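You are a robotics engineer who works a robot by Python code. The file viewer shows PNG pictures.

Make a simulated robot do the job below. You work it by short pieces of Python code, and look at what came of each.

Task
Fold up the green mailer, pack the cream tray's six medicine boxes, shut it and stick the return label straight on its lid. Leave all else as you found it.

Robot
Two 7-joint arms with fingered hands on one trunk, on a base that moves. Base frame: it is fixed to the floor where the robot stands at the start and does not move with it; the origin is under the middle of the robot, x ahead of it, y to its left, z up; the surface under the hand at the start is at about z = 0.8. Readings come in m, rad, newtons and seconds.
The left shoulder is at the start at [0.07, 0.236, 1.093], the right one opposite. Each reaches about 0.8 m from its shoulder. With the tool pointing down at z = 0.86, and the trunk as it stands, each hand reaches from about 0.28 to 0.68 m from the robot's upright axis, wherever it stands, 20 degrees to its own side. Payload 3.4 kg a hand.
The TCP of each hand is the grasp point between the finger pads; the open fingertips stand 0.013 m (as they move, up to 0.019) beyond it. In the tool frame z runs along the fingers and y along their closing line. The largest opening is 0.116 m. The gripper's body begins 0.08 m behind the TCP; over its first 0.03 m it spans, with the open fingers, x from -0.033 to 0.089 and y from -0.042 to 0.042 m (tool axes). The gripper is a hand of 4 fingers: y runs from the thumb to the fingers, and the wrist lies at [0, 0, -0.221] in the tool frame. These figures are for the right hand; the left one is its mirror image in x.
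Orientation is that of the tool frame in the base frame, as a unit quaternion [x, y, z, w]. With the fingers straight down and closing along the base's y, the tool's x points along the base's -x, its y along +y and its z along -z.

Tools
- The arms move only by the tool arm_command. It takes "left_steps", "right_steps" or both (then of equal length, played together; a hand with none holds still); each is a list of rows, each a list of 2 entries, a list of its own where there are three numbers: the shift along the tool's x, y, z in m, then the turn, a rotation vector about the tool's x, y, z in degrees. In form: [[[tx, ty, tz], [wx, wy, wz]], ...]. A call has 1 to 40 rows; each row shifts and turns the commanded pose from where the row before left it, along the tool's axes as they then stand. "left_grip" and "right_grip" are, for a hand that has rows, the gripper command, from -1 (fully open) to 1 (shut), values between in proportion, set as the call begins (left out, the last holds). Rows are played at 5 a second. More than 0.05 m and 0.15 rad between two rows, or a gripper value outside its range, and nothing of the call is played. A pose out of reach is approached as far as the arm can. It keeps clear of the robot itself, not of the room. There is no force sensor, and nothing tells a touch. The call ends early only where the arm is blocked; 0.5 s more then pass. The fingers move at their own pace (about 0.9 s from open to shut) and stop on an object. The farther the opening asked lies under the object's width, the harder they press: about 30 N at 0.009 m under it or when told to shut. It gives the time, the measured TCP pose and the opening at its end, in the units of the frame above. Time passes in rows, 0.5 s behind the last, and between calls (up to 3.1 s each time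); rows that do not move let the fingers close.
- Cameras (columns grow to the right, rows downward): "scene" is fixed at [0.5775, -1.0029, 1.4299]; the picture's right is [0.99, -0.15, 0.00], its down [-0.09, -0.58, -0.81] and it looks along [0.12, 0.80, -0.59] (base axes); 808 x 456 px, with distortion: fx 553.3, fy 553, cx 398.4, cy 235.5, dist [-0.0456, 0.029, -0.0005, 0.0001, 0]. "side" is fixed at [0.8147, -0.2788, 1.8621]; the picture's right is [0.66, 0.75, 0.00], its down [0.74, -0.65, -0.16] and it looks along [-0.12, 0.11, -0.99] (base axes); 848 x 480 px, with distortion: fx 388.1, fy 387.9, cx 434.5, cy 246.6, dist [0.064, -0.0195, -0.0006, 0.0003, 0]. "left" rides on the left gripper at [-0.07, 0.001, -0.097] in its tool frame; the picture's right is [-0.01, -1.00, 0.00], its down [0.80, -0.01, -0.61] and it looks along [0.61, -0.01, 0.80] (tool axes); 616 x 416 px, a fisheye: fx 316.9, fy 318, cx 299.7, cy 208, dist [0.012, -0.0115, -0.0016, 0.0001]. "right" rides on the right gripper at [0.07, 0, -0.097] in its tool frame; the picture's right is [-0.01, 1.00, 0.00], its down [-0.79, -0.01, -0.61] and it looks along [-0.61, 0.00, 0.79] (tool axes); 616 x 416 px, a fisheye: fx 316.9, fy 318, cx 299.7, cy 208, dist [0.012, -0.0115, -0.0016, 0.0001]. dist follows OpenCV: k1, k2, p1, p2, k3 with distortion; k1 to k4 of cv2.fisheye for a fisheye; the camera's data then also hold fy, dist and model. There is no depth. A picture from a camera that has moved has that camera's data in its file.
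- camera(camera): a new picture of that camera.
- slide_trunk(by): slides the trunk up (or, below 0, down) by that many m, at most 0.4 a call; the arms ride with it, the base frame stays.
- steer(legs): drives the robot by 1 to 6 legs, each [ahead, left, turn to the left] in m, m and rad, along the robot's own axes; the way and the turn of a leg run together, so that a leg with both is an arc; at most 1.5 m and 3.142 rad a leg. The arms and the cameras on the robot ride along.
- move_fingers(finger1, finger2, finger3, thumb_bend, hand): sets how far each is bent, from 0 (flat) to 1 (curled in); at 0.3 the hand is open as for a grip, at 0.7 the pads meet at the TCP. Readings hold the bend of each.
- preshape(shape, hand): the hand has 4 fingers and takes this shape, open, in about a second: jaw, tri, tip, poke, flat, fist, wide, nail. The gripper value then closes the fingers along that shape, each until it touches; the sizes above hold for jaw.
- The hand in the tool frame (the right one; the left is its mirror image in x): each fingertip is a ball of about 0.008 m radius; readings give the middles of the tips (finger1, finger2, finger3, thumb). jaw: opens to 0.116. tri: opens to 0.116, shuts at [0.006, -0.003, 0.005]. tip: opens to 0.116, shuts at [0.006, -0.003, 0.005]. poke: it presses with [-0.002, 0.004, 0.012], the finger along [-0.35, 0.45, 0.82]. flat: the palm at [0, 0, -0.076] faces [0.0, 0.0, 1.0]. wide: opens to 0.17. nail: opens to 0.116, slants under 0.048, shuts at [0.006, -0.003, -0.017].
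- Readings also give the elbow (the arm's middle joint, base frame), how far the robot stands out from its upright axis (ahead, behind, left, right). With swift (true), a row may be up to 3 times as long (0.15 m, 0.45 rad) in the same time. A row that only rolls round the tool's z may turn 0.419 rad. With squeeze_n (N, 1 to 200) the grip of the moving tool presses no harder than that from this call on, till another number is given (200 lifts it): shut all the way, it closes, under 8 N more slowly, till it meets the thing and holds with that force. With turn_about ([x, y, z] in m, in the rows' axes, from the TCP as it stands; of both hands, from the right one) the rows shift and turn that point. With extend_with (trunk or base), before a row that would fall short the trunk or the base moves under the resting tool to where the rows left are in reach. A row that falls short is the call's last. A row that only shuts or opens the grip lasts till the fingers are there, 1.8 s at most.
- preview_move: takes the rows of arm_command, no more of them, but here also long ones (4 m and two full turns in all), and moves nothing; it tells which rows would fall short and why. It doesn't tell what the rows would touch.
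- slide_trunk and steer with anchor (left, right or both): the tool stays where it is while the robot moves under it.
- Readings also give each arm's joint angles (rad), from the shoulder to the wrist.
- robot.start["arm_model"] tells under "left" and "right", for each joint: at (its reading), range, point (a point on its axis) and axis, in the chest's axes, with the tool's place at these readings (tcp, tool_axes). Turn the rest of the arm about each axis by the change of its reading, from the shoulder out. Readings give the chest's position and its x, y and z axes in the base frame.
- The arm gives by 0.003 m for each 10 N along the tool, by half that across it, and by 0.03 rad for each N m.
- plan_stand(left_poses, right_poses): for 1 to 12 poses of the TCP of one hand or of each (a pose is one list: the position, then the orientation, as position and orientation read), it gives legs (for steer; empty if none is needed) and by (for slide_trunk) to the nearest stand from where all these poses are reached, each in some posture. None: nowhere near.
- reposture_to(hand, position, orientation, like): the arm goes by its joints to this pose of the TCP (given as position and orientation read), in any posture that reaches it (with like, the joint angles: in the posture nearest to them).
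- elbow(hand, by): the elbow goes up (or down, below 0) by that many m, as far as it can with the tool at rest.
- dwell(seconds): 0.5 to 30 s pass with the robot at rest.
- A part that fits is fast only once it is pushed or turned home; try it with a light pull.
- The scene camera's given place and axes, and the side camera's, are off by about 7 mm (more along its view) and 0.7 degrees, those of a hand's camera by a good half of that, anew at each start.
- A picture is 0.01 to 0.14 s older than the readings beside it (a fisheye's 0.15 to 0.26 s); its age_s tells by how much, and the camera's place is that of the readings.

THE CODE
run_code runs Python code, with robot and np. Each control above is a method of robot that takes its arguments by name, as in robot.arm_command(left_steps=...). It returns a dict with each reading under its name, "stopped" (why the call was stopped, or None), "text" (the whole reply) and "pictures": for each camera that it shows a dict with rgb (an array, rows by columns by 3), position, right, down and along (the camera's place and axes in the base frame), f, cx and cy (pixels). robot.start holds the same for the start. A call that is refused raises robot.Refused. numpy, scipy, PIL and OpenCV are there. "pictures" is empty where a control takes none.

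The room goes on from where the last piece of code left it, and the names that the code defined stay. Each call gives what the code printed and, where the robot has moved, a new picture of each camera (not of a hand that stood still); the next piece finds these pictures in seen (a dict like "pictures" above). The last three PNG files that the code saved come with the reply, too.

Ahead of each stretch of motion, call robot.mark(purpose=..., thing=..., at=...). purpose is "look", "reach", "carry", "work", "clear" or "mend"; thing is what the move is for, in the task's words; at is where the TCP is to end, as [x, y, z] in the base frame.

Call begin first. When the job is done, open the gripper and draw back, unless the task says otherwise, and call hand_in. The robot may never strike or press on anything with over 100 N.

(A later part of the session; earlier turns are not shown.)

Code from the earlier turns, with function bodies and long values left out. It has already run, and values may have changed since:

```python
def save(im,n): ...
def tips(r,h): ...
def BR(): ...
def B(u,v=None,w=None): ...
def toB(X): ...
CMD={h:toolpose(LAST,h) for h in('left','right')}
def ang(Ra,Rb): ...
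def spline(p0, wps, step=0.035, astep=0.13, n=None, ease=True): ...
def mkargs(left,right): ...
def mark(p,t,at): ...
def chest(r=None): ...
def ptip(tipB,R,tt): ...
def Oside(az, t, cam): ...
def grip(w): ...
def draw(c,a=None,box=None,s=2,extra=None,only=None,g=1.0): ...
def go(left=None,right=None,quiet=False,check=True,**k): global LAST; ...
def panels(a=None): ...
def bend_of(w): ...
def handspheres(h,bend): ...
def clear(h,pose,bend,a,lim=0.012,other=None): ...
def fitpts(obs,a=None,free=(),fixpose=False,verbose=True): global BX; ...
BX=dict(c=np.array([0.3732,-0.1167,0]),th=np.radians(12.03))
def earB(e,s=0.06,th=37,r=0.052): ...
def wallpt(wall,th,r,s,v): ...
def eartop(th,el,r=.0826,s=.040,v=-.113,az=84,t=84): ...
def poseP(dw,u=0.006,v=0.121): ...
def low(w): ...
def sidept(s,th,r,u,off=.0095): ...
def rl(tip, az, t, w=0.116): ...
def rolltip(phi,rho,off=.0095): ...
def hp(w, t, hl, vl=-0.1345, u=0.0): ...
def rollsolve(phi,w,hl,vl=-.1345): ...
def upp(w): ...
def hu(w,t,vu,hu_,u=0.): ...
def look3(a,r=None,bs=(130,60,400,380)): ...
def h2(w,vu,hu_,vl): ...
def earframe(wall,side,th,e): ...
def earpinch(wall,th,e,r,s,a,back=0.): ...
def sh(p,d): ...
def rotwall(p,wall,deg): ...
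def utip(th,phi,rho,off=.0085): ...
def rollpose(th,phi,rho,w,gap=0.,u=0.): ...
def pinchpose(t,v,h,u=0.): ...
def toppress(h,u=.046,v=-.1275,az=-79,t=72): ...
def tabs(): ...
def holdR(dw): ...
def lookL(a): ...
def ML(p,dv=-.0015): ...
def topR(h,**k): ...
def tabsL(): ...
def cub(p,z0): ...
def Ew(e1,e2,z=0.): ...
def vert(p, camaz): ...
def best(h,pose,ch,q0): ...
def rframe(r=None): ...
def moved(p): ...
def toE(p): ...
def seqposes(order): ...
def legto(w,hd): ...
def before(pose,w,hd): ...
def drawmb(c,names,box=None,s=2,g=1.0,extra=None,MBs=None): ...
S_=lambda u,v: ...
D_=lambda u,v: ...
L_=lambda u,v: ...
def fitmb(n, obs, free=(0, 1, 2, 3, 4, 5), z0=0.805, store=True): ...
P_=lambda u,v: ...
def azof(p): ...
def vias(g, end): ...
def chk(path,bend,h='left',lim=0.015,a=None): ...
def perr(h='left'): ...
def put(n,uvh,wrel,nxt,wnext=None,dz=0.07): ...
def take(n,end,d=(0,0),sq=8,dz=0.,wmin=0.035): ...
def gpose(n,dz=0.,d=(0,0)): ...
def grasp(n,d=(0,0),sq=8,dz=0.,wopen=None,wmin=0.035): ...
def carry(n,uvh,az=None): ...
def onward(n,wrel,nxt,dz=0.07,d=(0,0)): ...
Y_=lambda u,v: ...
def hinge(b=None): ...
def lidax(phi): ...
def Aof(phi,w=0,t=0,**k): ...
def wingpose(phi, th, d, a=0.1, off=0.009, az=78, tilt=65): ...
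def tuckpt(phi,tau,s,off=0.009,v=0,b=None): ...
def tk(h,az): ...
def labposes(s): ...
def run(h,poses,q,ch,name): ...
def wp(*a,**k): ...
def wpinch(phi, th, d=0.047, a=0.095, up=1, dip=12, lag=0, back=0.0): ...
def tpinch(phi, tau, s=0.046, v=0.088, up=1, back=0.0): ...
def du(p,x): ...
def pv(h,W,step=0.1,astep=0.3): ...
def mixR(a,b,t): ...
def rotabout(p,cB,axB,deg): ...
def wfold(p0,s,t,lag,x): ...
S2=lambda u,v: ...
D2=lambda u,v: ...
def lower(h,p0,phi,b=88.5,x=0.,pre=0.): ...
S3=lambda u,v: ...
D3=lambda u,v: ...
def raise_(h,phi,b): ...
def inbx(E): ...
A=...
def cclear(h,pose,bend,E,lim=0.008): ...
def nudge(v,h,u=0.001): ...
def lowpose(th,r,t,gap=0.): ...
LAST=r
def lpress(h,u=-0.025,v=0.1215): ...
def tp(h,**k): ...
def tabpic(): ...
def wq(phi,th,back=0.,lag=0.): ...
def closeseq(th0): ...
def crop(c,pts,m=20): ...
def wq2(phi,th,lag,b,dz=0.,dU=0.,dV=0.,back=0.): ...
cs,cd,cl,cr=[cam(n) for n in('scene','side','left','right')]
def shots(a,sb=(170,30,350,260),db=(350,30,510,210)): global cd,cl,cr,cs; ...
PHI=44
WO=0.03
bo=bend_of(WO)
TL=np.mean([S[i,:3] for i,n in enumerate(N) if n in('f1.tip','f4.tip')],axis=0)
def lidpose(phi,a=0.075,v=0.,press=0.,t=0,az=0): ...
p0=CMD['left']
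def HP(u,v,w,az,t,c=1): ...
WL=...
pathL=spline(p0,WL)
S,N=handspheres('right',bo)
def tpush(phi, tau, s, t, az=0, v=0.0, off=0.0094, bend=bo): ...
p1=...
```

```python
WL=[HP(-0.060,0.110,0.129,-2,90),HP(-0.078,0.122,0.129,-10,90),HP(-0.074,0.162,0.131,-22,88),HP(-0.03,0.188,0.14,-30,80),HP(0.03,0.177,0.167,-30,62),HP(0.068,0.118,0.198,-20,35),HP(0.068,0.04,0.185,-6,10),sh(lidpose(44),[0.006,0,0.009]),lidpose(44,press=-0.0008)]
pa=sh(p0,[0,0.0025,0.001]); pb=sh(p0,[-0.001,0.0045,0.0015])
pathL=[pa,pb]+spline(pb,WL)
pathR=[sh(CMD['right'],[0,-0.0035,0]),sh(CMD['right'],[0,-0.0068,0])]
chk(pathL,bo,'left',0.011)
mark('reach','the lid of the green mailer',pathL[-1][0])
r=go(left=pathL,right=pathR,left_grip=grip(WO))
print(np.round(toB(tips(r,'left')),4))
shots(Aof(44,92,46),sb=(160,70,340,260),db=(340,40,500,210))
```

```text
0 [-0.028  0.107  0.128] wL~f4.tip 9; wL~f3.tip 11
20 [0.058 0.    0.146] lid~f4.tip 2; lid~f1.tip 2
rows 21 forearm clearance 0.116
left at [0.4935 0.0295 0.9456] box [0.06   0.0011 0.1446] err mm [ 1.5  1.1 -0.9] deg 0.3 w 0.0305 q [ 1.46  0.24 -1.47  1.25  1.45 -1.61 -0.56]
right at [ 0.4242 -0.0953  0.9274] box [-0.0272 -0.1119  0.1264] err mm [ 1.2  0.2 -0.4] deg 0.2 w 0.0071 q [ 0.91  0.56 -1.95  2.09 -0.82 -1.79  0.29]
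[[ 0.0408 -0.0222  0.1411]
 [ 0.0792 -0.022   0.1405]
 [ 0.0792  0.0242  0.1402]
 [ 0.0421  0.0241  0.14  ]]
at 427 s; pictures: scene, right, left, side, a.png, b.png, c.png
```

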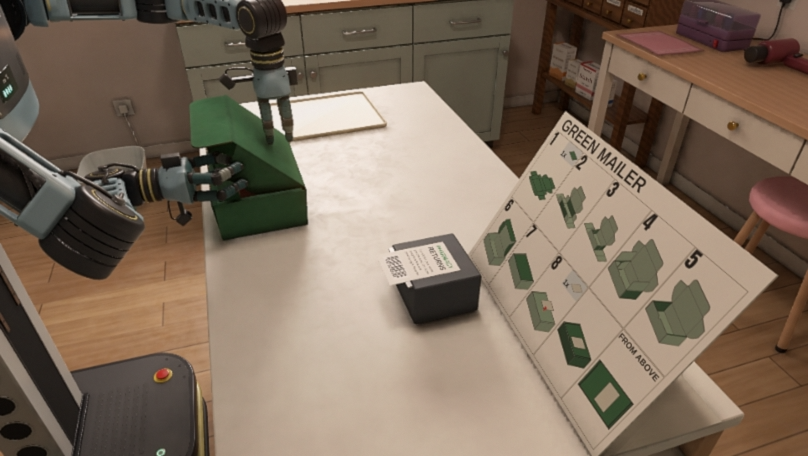

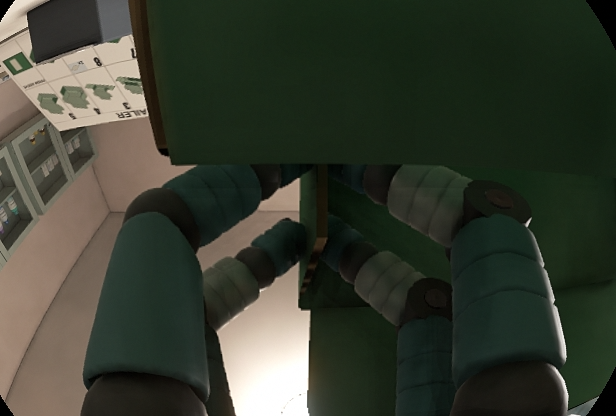

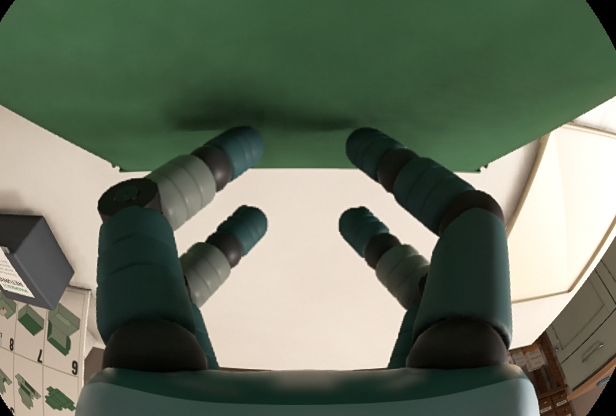

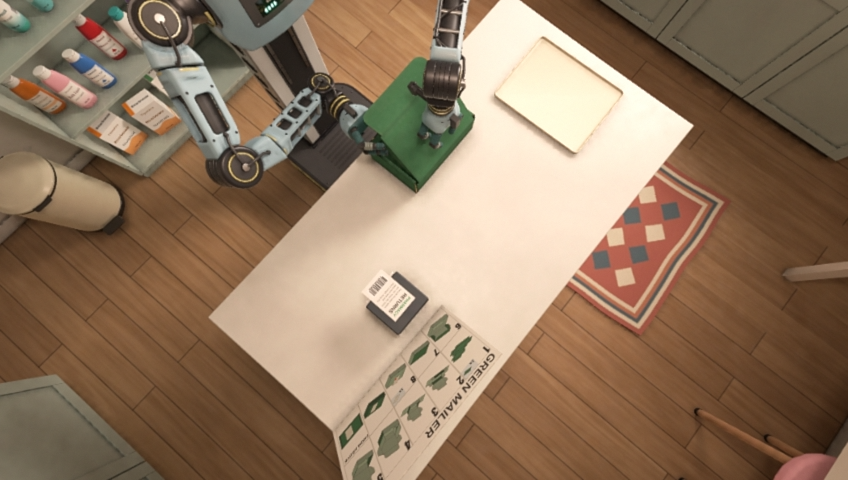

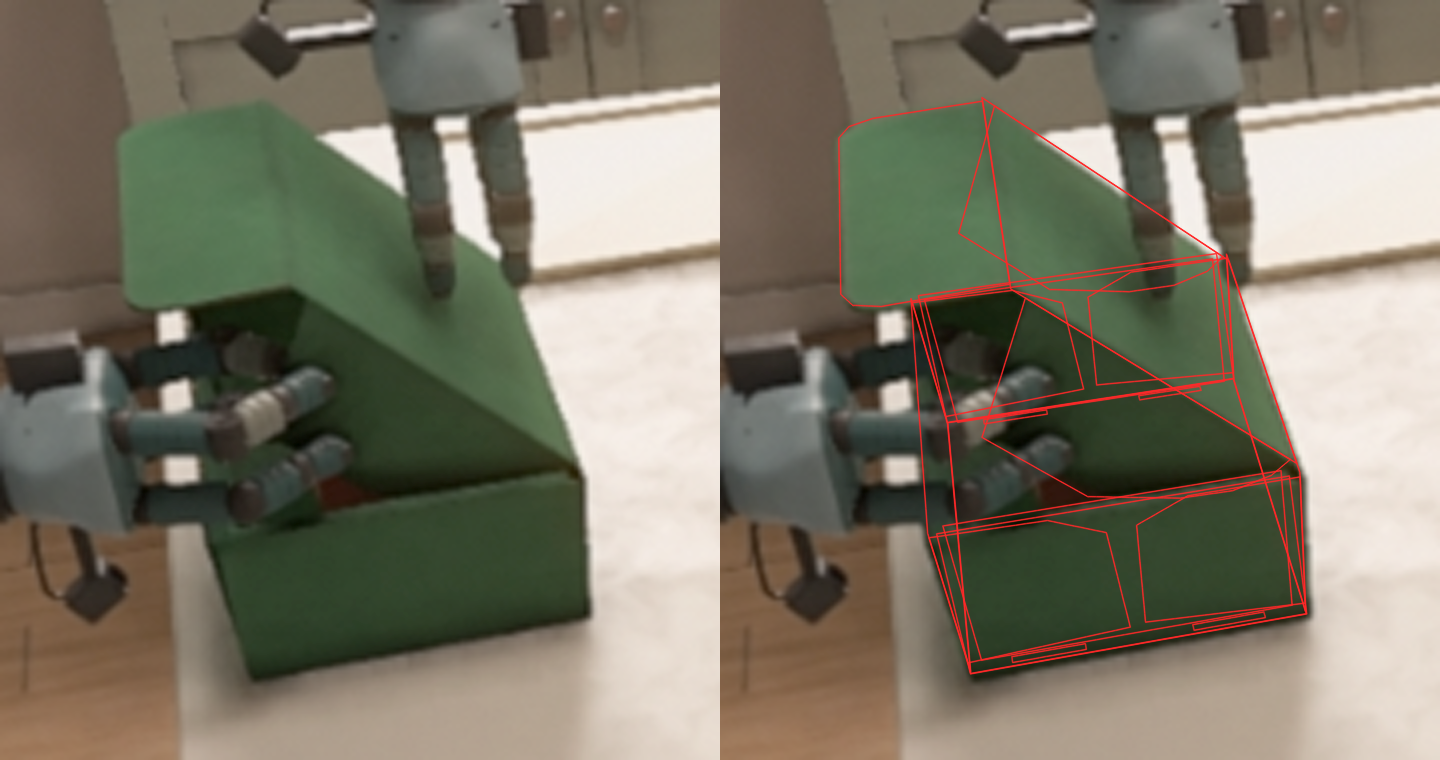

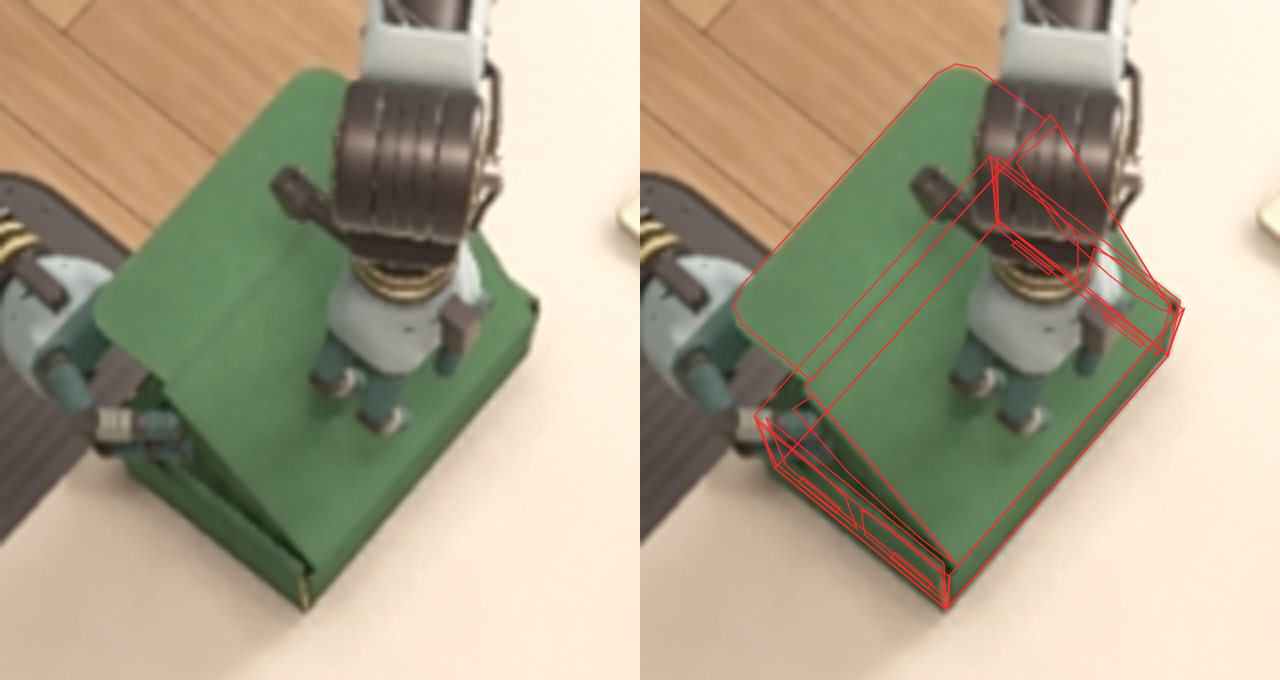

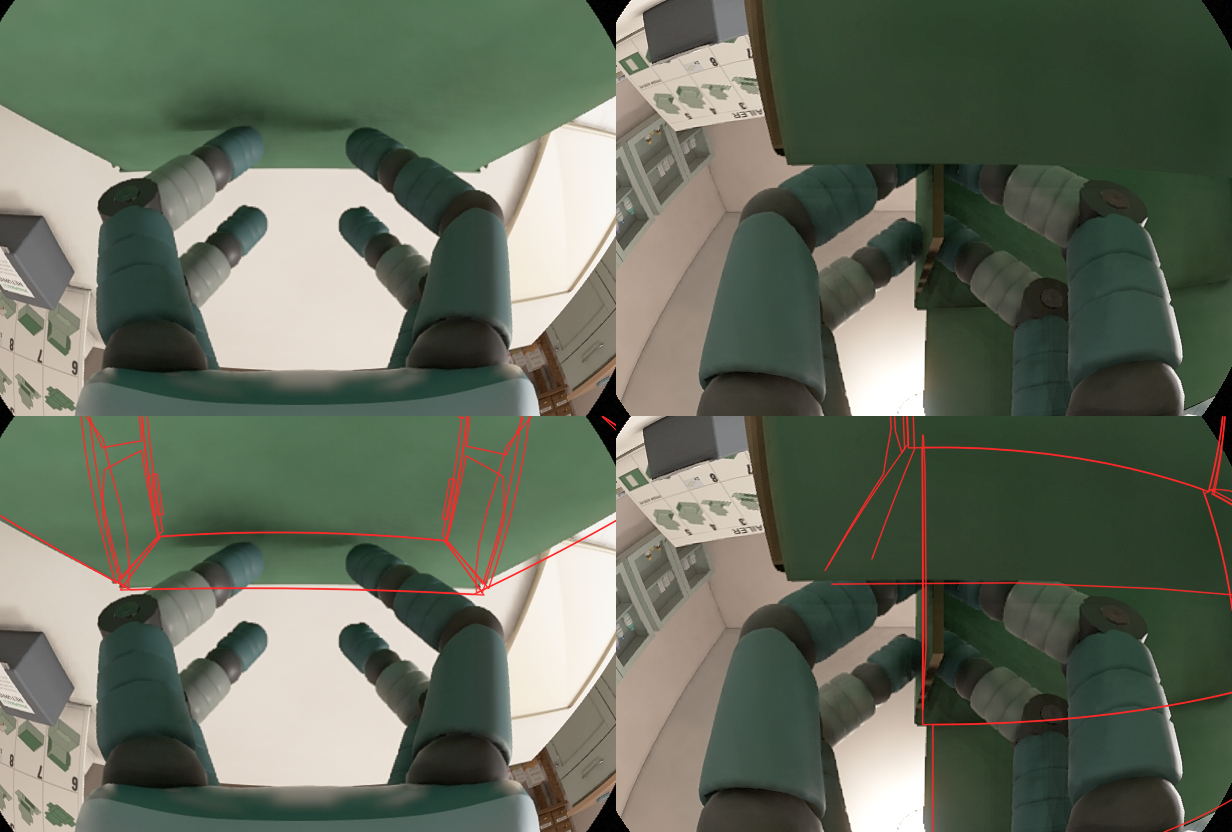

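```python
BX['c']=BX['c']+BR()@np.array([-0.0003,-0.001,0]); BX['th']+=np.radians(0.4); A['B']=86.5
seq=[(29,46,.060,91),(29,60,.058,90),(29,75,.055,89),(29,90,.052,89),(29,103,.050,89),(26,104,.048,90),(23,103,.045,91),(20,101,.040,92)]
PT=[tpush(*x,az=0,v=-0.003) for x in seq]
p1=CMD['right']
WR=[HP(-0.065,-0.112,0.129,2,90,-1),HP(-0.10,-0.102,0.129,4,90,-1),HP(-0.133,-0.065,0.135,4,90,-1),HP(-0.137,-0.025,0.168,1,92,-1),HP(-0.128,-0.008,0.177,0,92,-1),sh(PT[0],[-0.002,0,0.008])]
pathR=[p1,sh(p1,[-0.001,-0.001,0.001])]+spline(sh(p1,[-0.001,-0.001,0.001]),WR,step=0.024)
n=len(pathR); print(n)
phis=np.interp(np.arange(n),[0,1,5,n-3,n-1],[44,43,43,30.5,29])
pathL=[lidpose(f,a=0.075) for f in phis]
for f,p,l in zip(phis,pathR,pathL): print(round(f,1),np.round(toB(p[0]),3),clear('right',p,bo,Aof(f,91,46),0.012,other=('left',l,bo)))
print(robot.preview_move(**mkargs(pathL+[lidpose(x[0]) for x in seq],pathR+PT))['text'].split('fingertips')[0])
```

```text
12
44.0 [-0.029 -0.111  0.127] 
43.0 [-0.03  -0.112  0.128] 
43.0 [-0.043 -0.113  0.128] 
43.0 [-0.066 -0.112  0.129] 
43.0 [-0.09  -0.106  0.129] 
43.0 [-0.11  -0.096  0.129] 
39.9 [-0.127 -0.077  0.132] 
36.8 [-0.135 -0.058  0.138] tuck~f3.tip 10
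33.6 [-0.138 -0.04   0.155] 
30.5 [-0.136 -0.021  0.17 ] tuck~f4.tip 5; tuck~f1.tip 6
29.8 [-0.127 -0.007  0.177] tuck~f1.tip 10; tuck~f4.tip 10
29.0 [-0.12  -0.003  0.177] tuck~f1.tip 10; tuck~f4.tip 10
every row is in reach
left
at 427 s; pictures: scene, side
```

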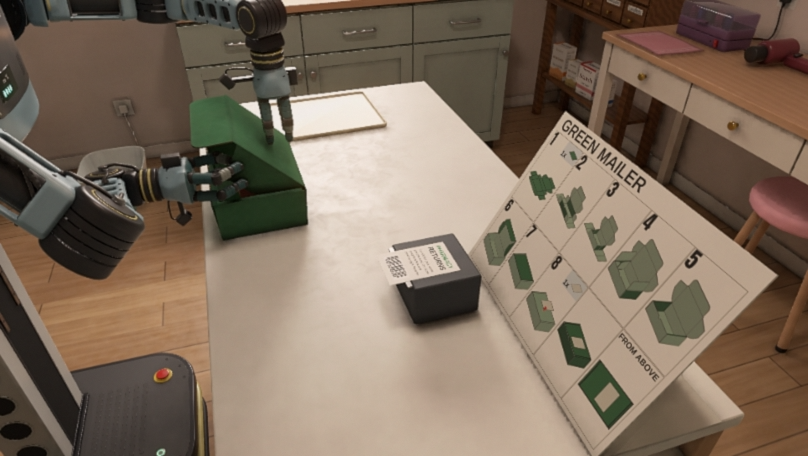

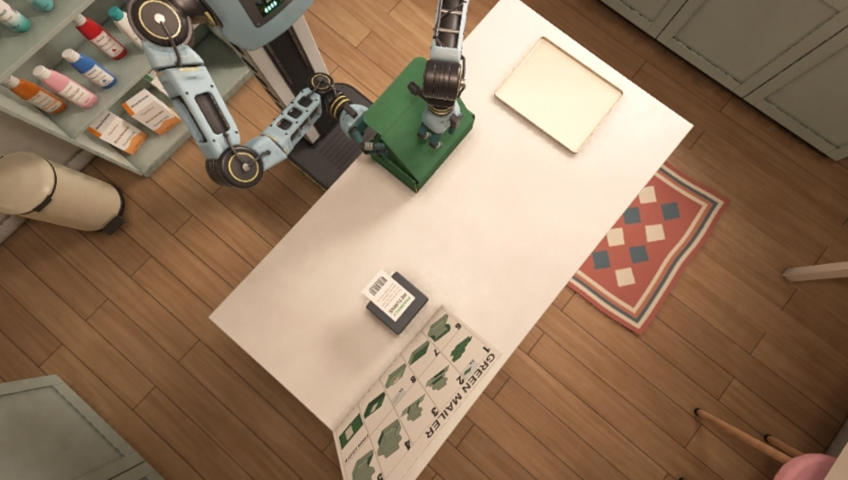

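```python
def aa(phi): return 0.075-0.0094*np.radians(44-phi)
WR=[HP(-0.065,-0.112,0.129,2,90,-1),HP(-0.10,-0.102,0.129,4,90,-1),HP(-0.135,-0.065,0.135,4,90,-1),HP(-0.140,-0.025,0.168,1,93,-1),HP(-0.130,-0.008,0.178,0,93,-1),sh(PT[0],[-0.003,0,0.009])]
pathR=[p1,sh(p1,[-0.001,-0.001,0.001])]+spline(sh(p1,[-0.001,-0.001,0.001]),WR,step=0.024)
n=len(pathR)
phis=np.interp(np.arange(n),[0,1,4,n-3,n-1],[44,43,42.5,30.5,29])
pathL=[lidpose(f,a=aa(f)) for f in phis]
for f,p,l in zip(phis,pathR,pathL): print(round(f,1),np.round(toB(p[0]),3),clear('right',p,bo,Aof(f,91,46),0.012,other=('left',l,bo)))
mark('reach','the tuck flap of the green mailer',pathR[-1][0])
r=go(left=pathL,right=pathR,right_grip=grip(WO))
shots(Aof(29,91,46),sb=(150,70,330,260),db=(335,40,495,210))
```

```text
44.0 [-0.029 -0.111  0.127] 
43.0 [-0.03  -0.112  0.128] 
42.8 [-0.042 -0.113  0.128] 
42.7 [-0.063 -0.112  0.129] 
42.5 [-0.084 -0.107  0.129] 
40.5 [-0.104 -0.1    0.129] 
38.5 [-0.122 -0.086  0.131] 
36.5 [-0.134 -0.068  0.134] tuck~f3.tip 10
34.5 [-0.139 -0.052  0.143] tuck~f3.tip 10
32.5 [-0.141 -0.035  0.16 ] tuck~f4.tip 11; tuck~f1.tip 12
30.5 [-0.137 -0.018  0.173] tuck~f4.tip 8; tuck~f1.tip 9
29.8 [-0.128 -0.007  0.178] tuck~f1.tip 11; tuck~f4.tip 11
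29.0 [-0.121 -0.003  0.178] tuck~f1.tip 11; tuck~f4.tip 11
left at [0.4807 0.0257 0.9296] box [ 4.710e-02 -1.000e-04  1.286e-01] err mm [ 1.3 -0.1 -0.9] deg 0.4 w 0.0256 q [ 1.43  0.26 -1.49  1.31  1.43 -1.58 -0.52]
right at [ 0.3153 -0.0024  0.9772] box [-0.1207 -0.0019  0.1762] err mm [ 0.6  1.1 -1.4] deg 0.1 w 0.0303 q [ 0.32  0.24 -1.61  2.08 -1.3  -1.68 -0.24]
at 430 s; pictures: scene, right, left, side, a.png, b.png, c.png
```

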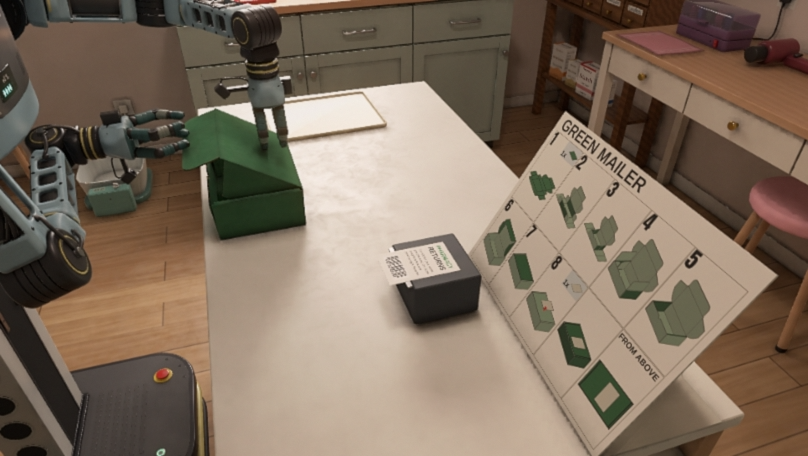

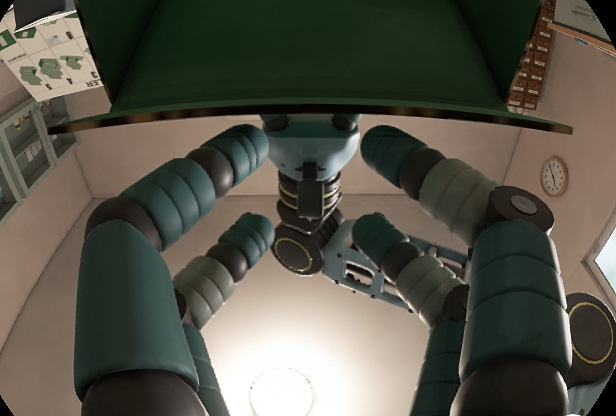

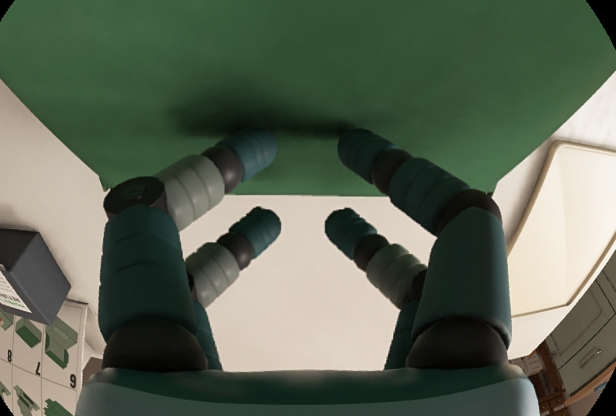

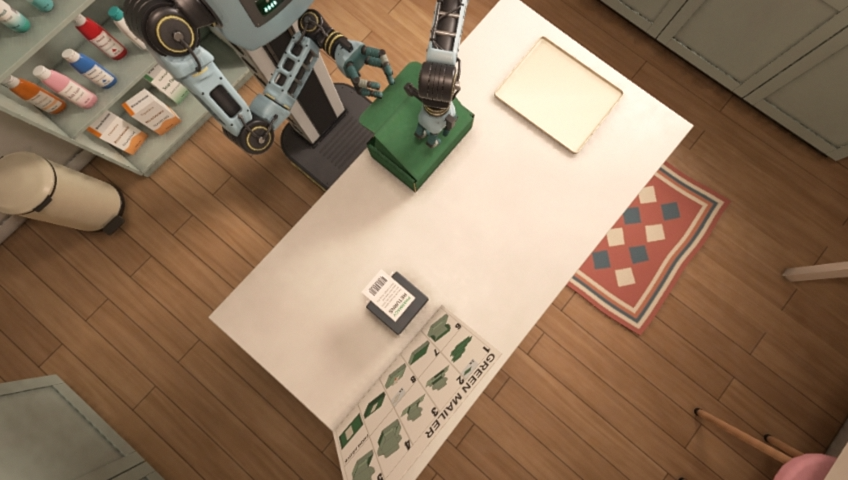

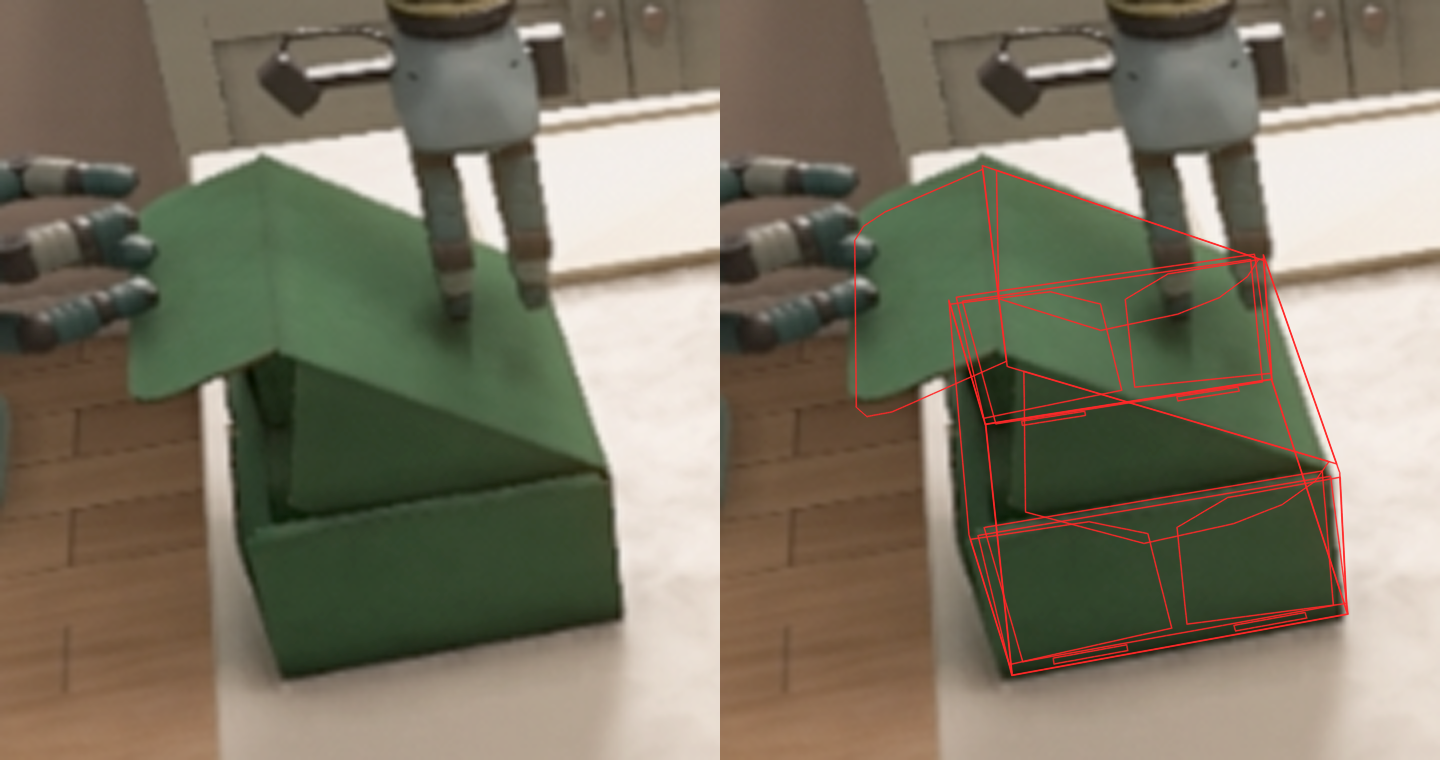

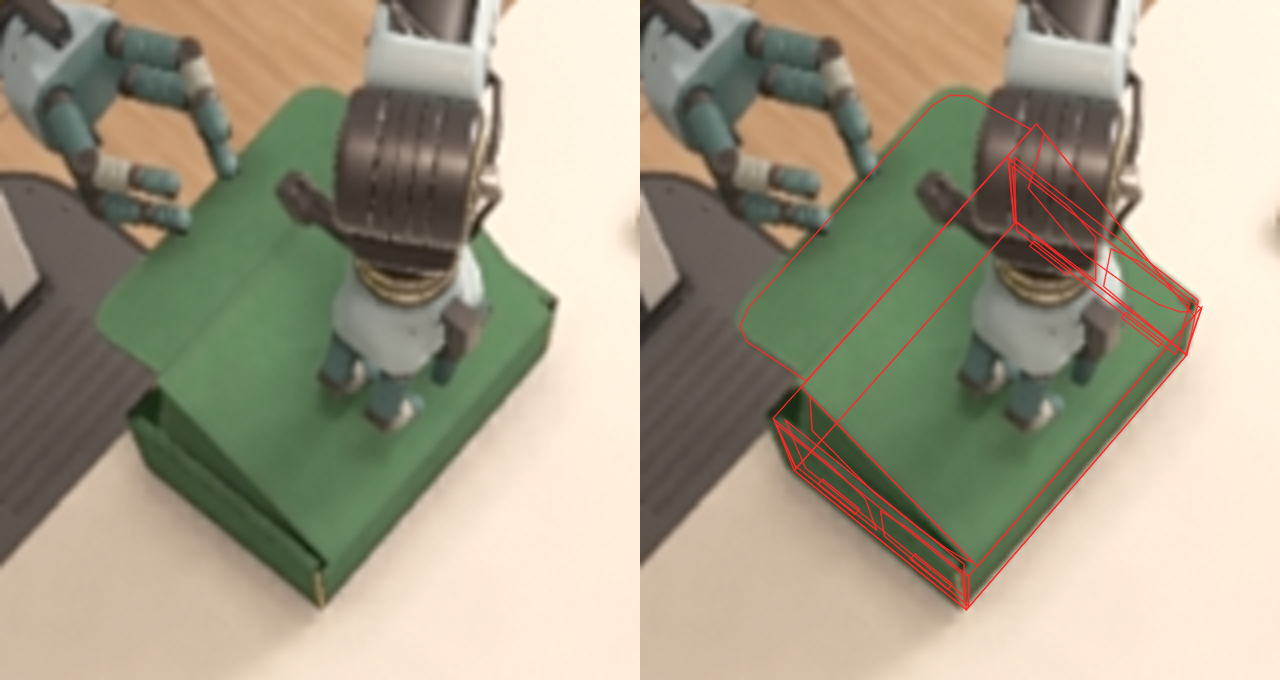

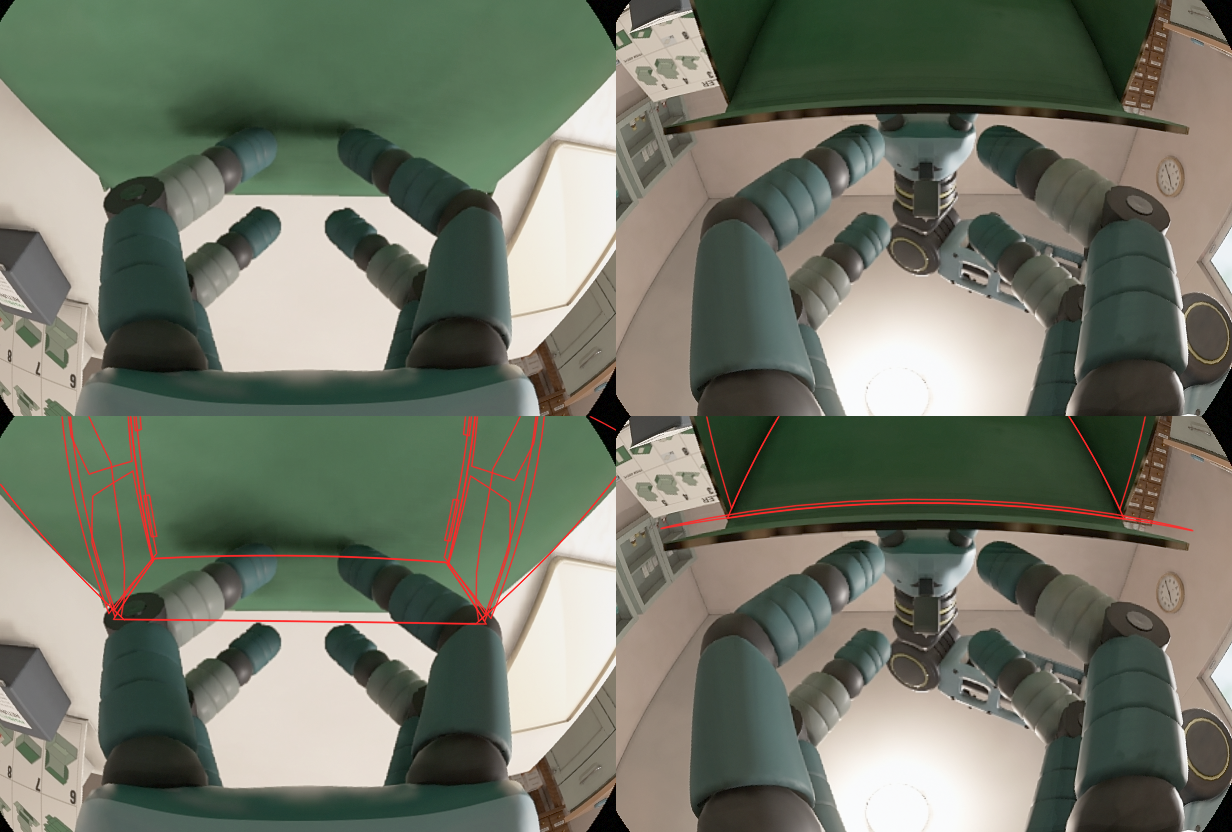

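```python
def c4(u,v,o): return np.array([o[0]+(u+.5)/4-.5,o[1]+(v+.5)/4-.5])
P=panels(Aof(29,91,46)); 
for n in('floor','oR','B','lid','F','tuck'):
    if n in P: print(n,np.round(P[n],4).tolist())
print(P.keys())
save(np.vstack([draw(cr,None,(0,60,308,180),4,g=.7),draw(cr,None,(308,60,616,180),4,g=.7)]),'a.png')
save(np.vstack([draw(cl,None,(40,130,200,230),6,g=.7),draw(cl,None,(410,130,570,230),6,g=.7)]),'b.png')
print(np.round(toB(tips(LAST,'left')),4),np.round(toB(tips(LAST,'right')),4))
```

```text
oR [[-0.081, -0.1245, 0.002], [-0.081, -0.1245, 0.0815], [0.081, -0.1245, 0.0815], [0.081, -0.1245, 0.002]]
B [[0.0808, -0.1225, 0.002], [0.0857, -0.1225, 0.0814], [0.0857, 0.1225, 0.0814], [0.0808, 0.1225, 0.002]]
lid [[0.0857, -0.114, 0.0814], [-0.053, -0.114, 0.1582], [-0.053, 0.114, 0.1582], [0.0857, 0.114, 0.0814]]
F [[-0.0808, -0.1225, 0.002], [-0.085, -0.1225, 0.0814], [-0.085, 0.1225, 0.0814], [-0.0808, 0.1225, 0.002]]
tuck [[-0.053, -0.109, 0.1582], [-0.1056, -0.109, 0.1421], [-0.117, -0.103, 0.1386], [-0.1218, -0.09, 0.1371], [-0.1218, 0.09, 0.1371], [-0.117, 0.103, 0.1386], [-0.1056, 0.109, 0.1421], [-0.053, 0.109, 0.1582]]
dict_keys(['base', 'slot11', 'slot1-1', 'slot-11', 'slot-1-1', 'F', 'eFL', 'eFR', 'B', 'eBL', 'eBR', 'lid', 'wL', 'wR', 'tuck', 'oL', 'iL', 'oR', 'iR'])
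[[ 0.0281 -0.0153  0.1259]
 [ 0.0661 -0.0147  0.126 ]
 [ 0.0666  0.0146  0.1264]
 [ 0.0294  0.0182  0.125 ]] [[-0.1168  0.0207  0.1575]
 [-0.1177  0.0208  0.1951]
 [-0.1159 -0.0248  0.1949]
 [-0.1152 -0.0247  0.1568]]
at 430 s; pictures: a.png, b.png
```

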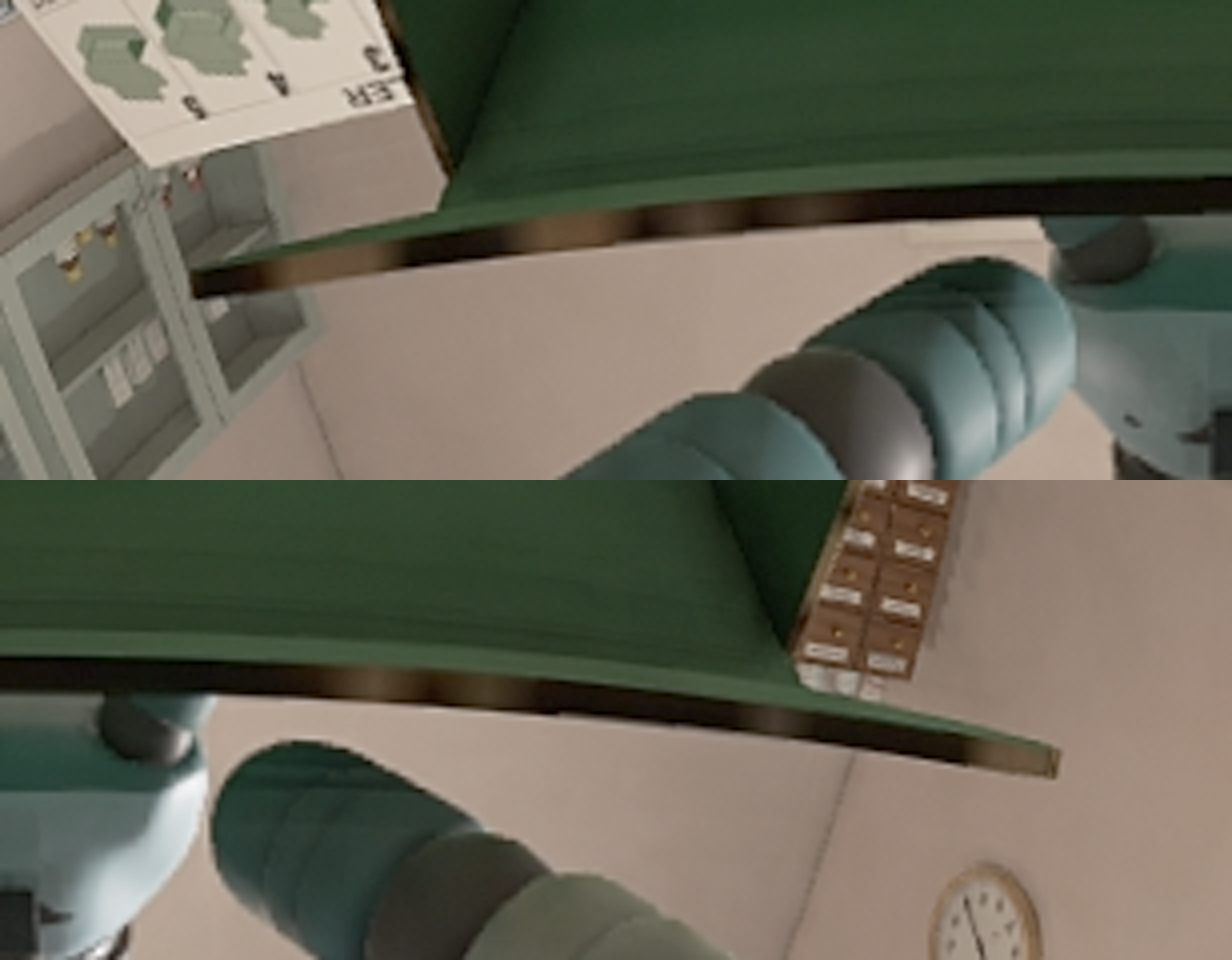

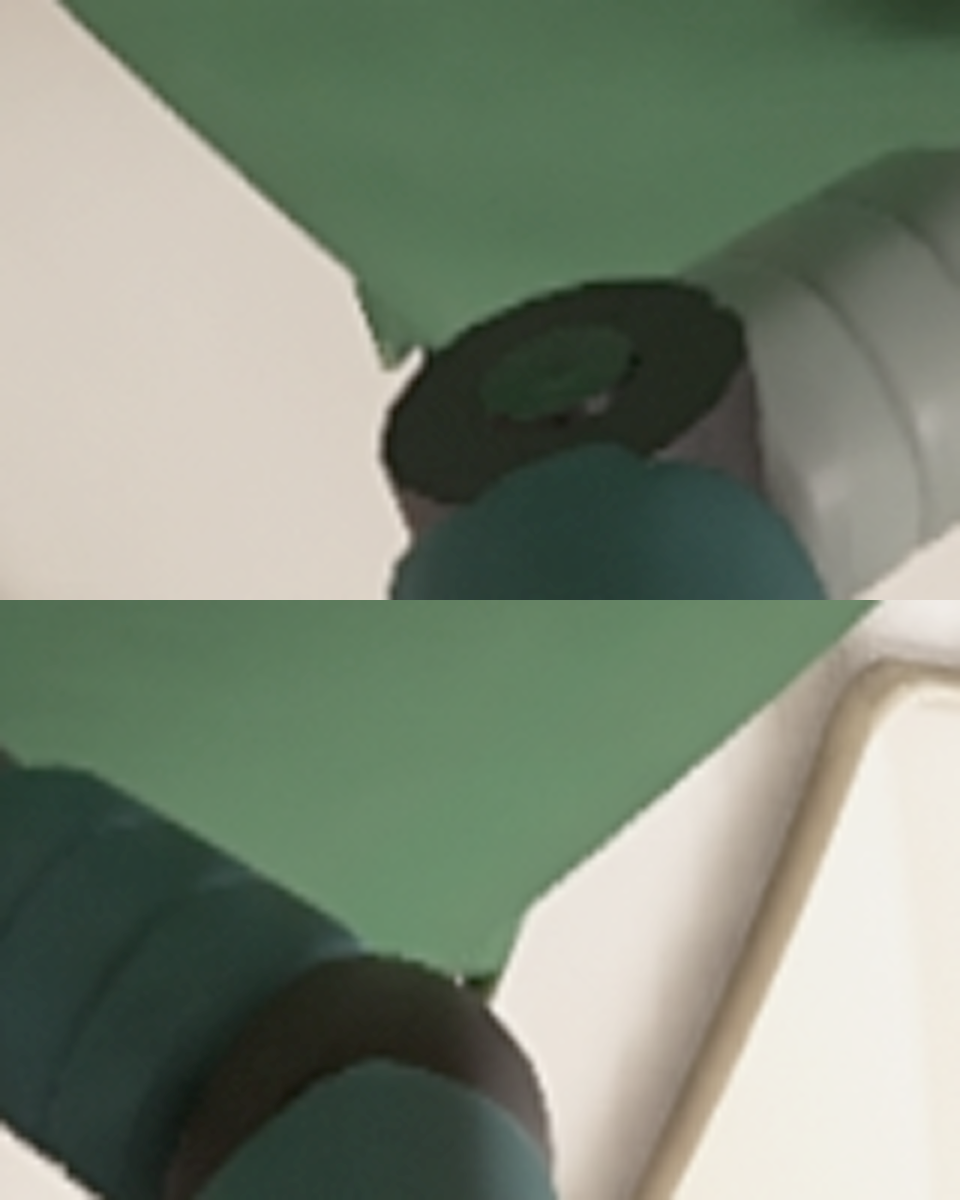

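```python
o=(150,70); od=(335,40)
def c6(u,v,o): return np.array([o[0]+(u+.5)/6-.5,o[1]+(v+.5)/6-.5])
obs=[(cs,c4(277,351,o),'tuck',0),(cs,c4(262,156,o),'tuck',7),(cs,c4(283,677,o),'oR',0),(cs,c4(622,614,o),'oR',3),
(cr,c4(440,208,(0,60)),'tuck',0),(cr,c4(803,686-480,(308,60)),'tuck',7),(cr,c4(192,285,(0,60)),'tuck',2),(cr,c4(1058,763-480,(308,60)),'tuck',5),
(cl,c6(387,370,(40,130)),'oR',2),(cl,c6(497,975-600,(410,130)),'oL',2),(cd,c4(322,607,od),'oR',3)]
print(panels(Aof(29,91,46))['oL'])
# hinge line in the left camera, middle
BX0=dict(BX)
a=fitpts(obs,Aof(31,91,46),free=('B','lid','tuck'))
print('phi',180-a['B']-a['lid'])
print(np.round((BX['c']-BX0['c'])@BR(),4))
print(np.round(toB(tips(LAST,'left')),4),np.round(toB(tips(LAST,'right')),4))
shots(a,sb=(150,70,330,260),db=(335,40,495,210))
```

```text
[[-0.081   0.1245  0.002 ]
 [-0.081   0.1245  0.0815]
 [ 0.081   0.1245  0.0815]
 [ 0.081   0.1245  0.002 ]]
pose [0.4299 0.0172 0.    ] 9.04 {'F': 87.0, 'B': 87.3, 'lid': 61.5, 'eFL': 90.0, 'eFR': 90.0, 'eBL': 90.0, 'eBR': 90.0, 'oR': 90.0, 'iR': 180.0, 'oL': 90.0, 'iL': 180.0, 'wL': 91.0, 'wR': 91.0, 'tuck': 47.2} res mm [0.6 4.2 0.6 1.8 4.9 5.  1.3 1.3 1.2 3.  1. ]
phi 31.240773353130486
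[-0.0044 -0.0005  0.    ]
[[ 0.0325 -0.0149  0.1259]
 [ 0.0705 -0.0143  0.126 ]
 [ 0.0711  0.015   0.1264]
 [ 0.0338  0.0186  0.125 ]] [[-0.1124  0.0211  0.1575]
 [-0.1133  0.0213  0.1951]
 [-0.1115 -0.0243  0.1949]
 [-0.1108 -0.0243  0.1568]]
at 430 s; pictures: a.png, b.png, c.png
```

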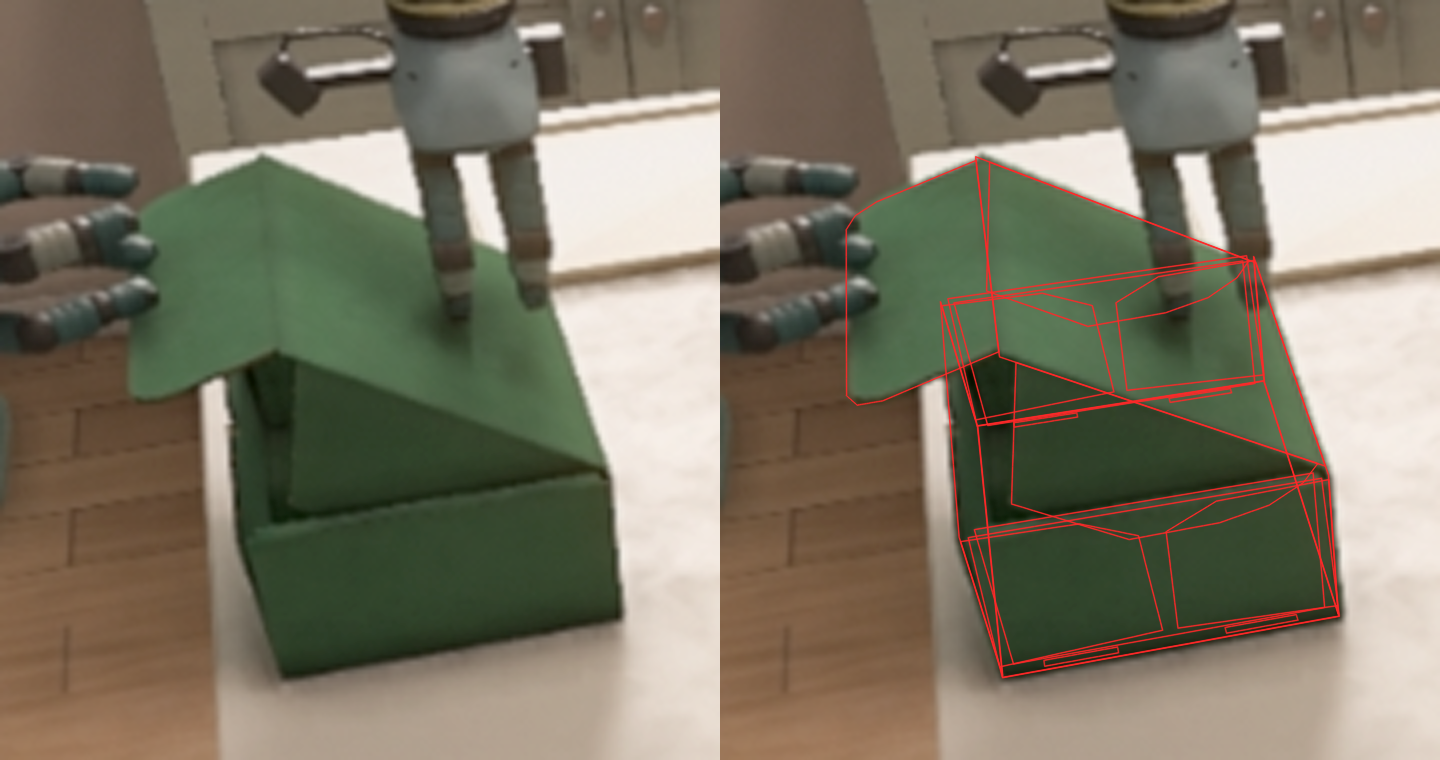

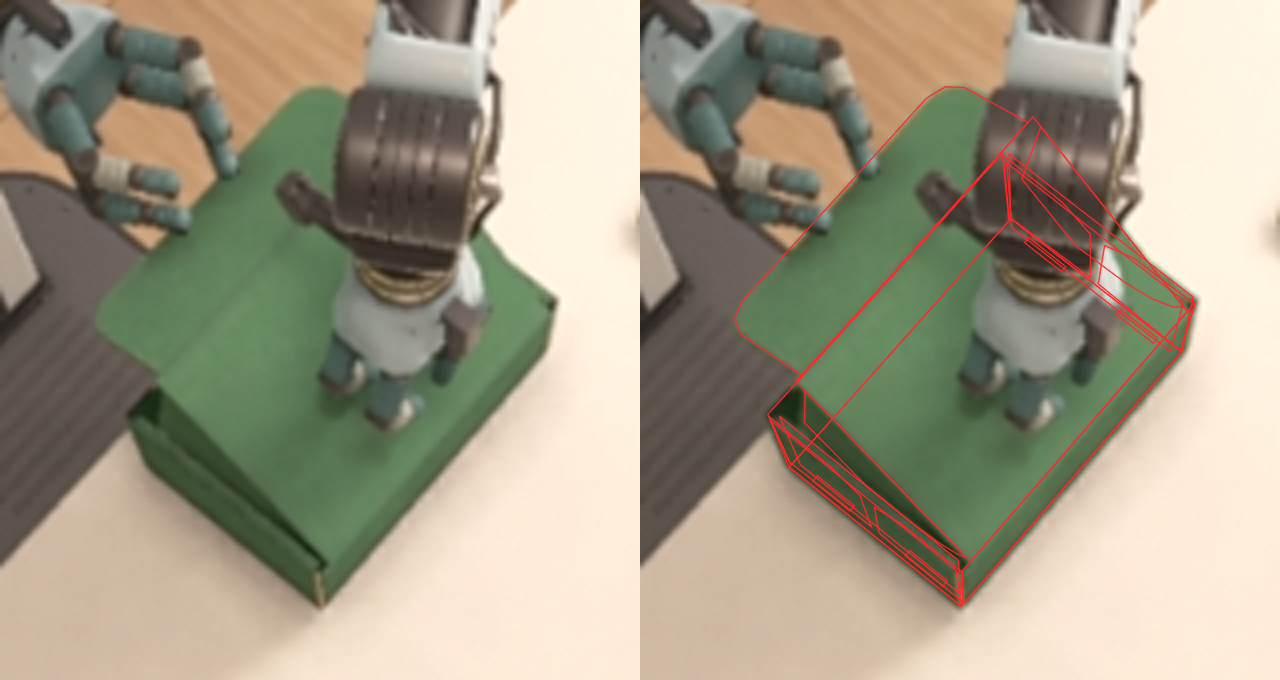

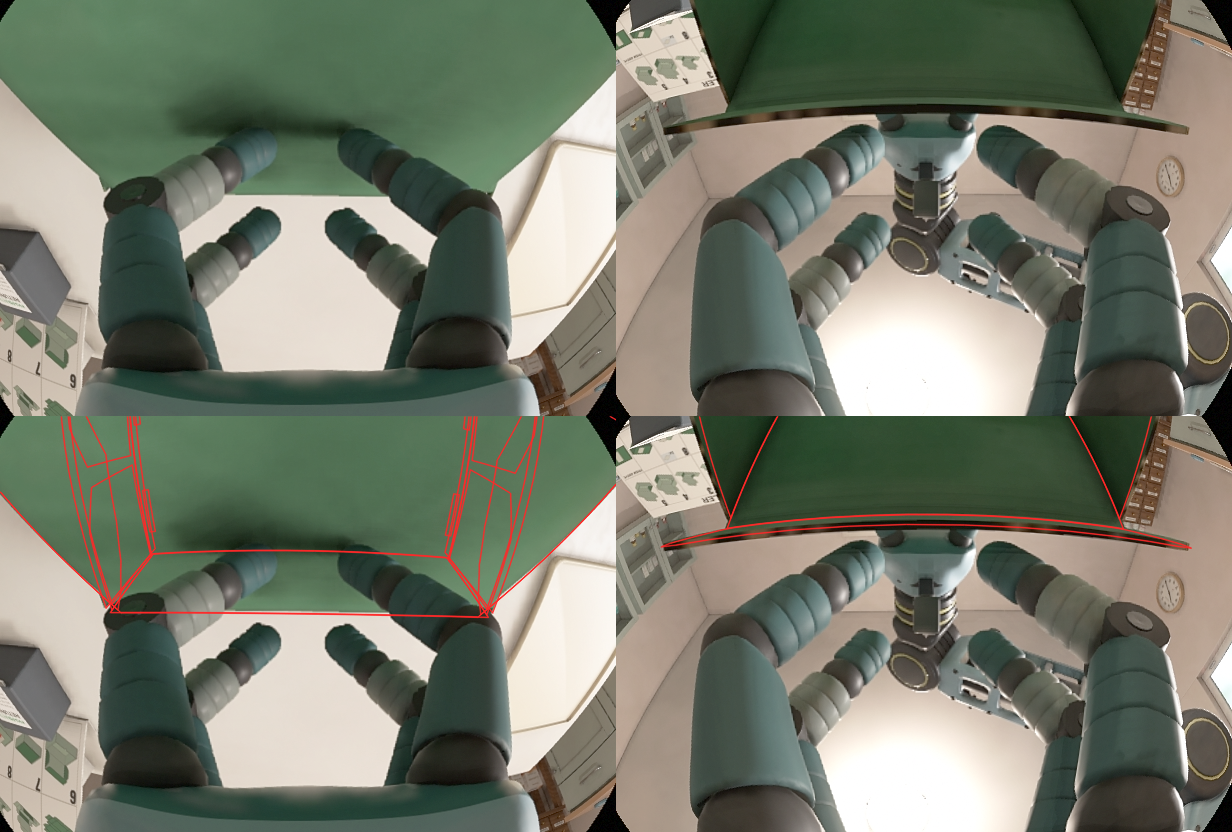

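```python
A.update(B=87.6); PH0=31.2; L0=CMD['left']
def lhold(phi):
    a=lidpose(phi,a=0.067-0.0105*np.radians(PH0-phi)); b=lidpose(PH0,a=0.067); return (L0[0]+a[0]-b[0],L0[1])
seq=[(31.2,49,.0595,93),(31,58,.0575,92),(30.8,68,.0555,91),(30.5,78,.0535,90),(30,88,.0515,90),(29.5,97,.0495,90),(29,104,.048,90)]
PT=[tpush(*x,az=0,v=-0.001,off=0.0105) for x in seq]; PL=[lhold(x[0]-0.5*i/6) for i,x in enumerate(seq)]
for x,p,l in zip(seq,PT,PL): print(x,np.round(toB(p[0]),4),np.round(toB(l[0]),4),clear('right',p,bo,Aof(x[0],91,x[1]),0.008,other=('left',l,bo)))
mark('work','the tuck flap of the green mailer',PT[-1][0])
r=go(left=PL,right=PT)
print(np.round(toB(tips(LAST,'left')),4),np.round(toB(tips(LAST,'right')),4))
shots(Aof(29,91,104),sb=(150,70,330,260),db=(335,40,495,210))
```

```text
(31.2, 49, 0.0595, 93) [-0.1171 -0.001   0.1741] [0.0502 0.0004 0.1295] tuck~f4.tip 3; tuck~f1.tip 3
(31, 58, 0.0575, 92) [-0.1132 -0.001   0.1651] [0.05   0.0004 0.1293] tuck~f4.tip 3; tuck~f1.tip 3
(30.8, 68, 0.0555, 91) [-0.1077 -0.001   0.1563] [0.0499 0.0004 0.129 ] tuck~f4.tip 3; tuck~f1.tip 3
(30.5, 78, 0.0535, 90) [-0.1011 -0.001   0.1485] [0.0496 0.0004 0.1286] tuck~f4.tip 3; tuck~f1.tip 3
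(30, 88, 0.0515, 90) [-0.0941 -0.001   0.1416] [0.0493 0.0004 0.128 ] tuck~f4.tip 3; tuck~f1.tip 3
(29.5, 97, 0.0495, 90) [-0.0873 -0.001   0.1368] [0.049  0.0004 0.1274] tuck~f4.tip 2; tuck~f1.tip 3
(29, 104, 0.048, 90) [-0.0819 -0.001   0.1336] [0.0487 0.0004 0.1268] tuck~f4.tip 3; tuck~f1.tip 3
left at [0.478  0.0253 0.9285] box [0.0488 0.0004 0.1275] err mm [ 0.1 -0.   0.7] deg 0.4 w 0.0304 q [ 1.43  0.27 -1.49  1.32  1.43 -1.58 -0.51]
right at [0.3488 0.004  0.933 ] box [-0.0822 -0.0003  0.132 ] err mm [-0.3  0.7 -1.6] deg 0.2 w 0.0304 q [ 0.33  0.24 -1.56  1.92 -1.24 -1.59 -0.1 ]
[[ 0.0296 -0.0224  0.1221]
 [ 0.0678 -0.023   0.1226]
 [ 0.0678  0.0218  0.1222]
 [ 0.0293  0.0233  0.1235]] [[-0.0785  0.0222  0.1132]
 [-0.0788  0.0223  0.1508]
 [-0.0771 -0.0233  0.1506]
 [-0.0771 -0.0232  0.1125]]
at 432 s; pictures: scene, right, left, side, a.png, b.png, c.png
```

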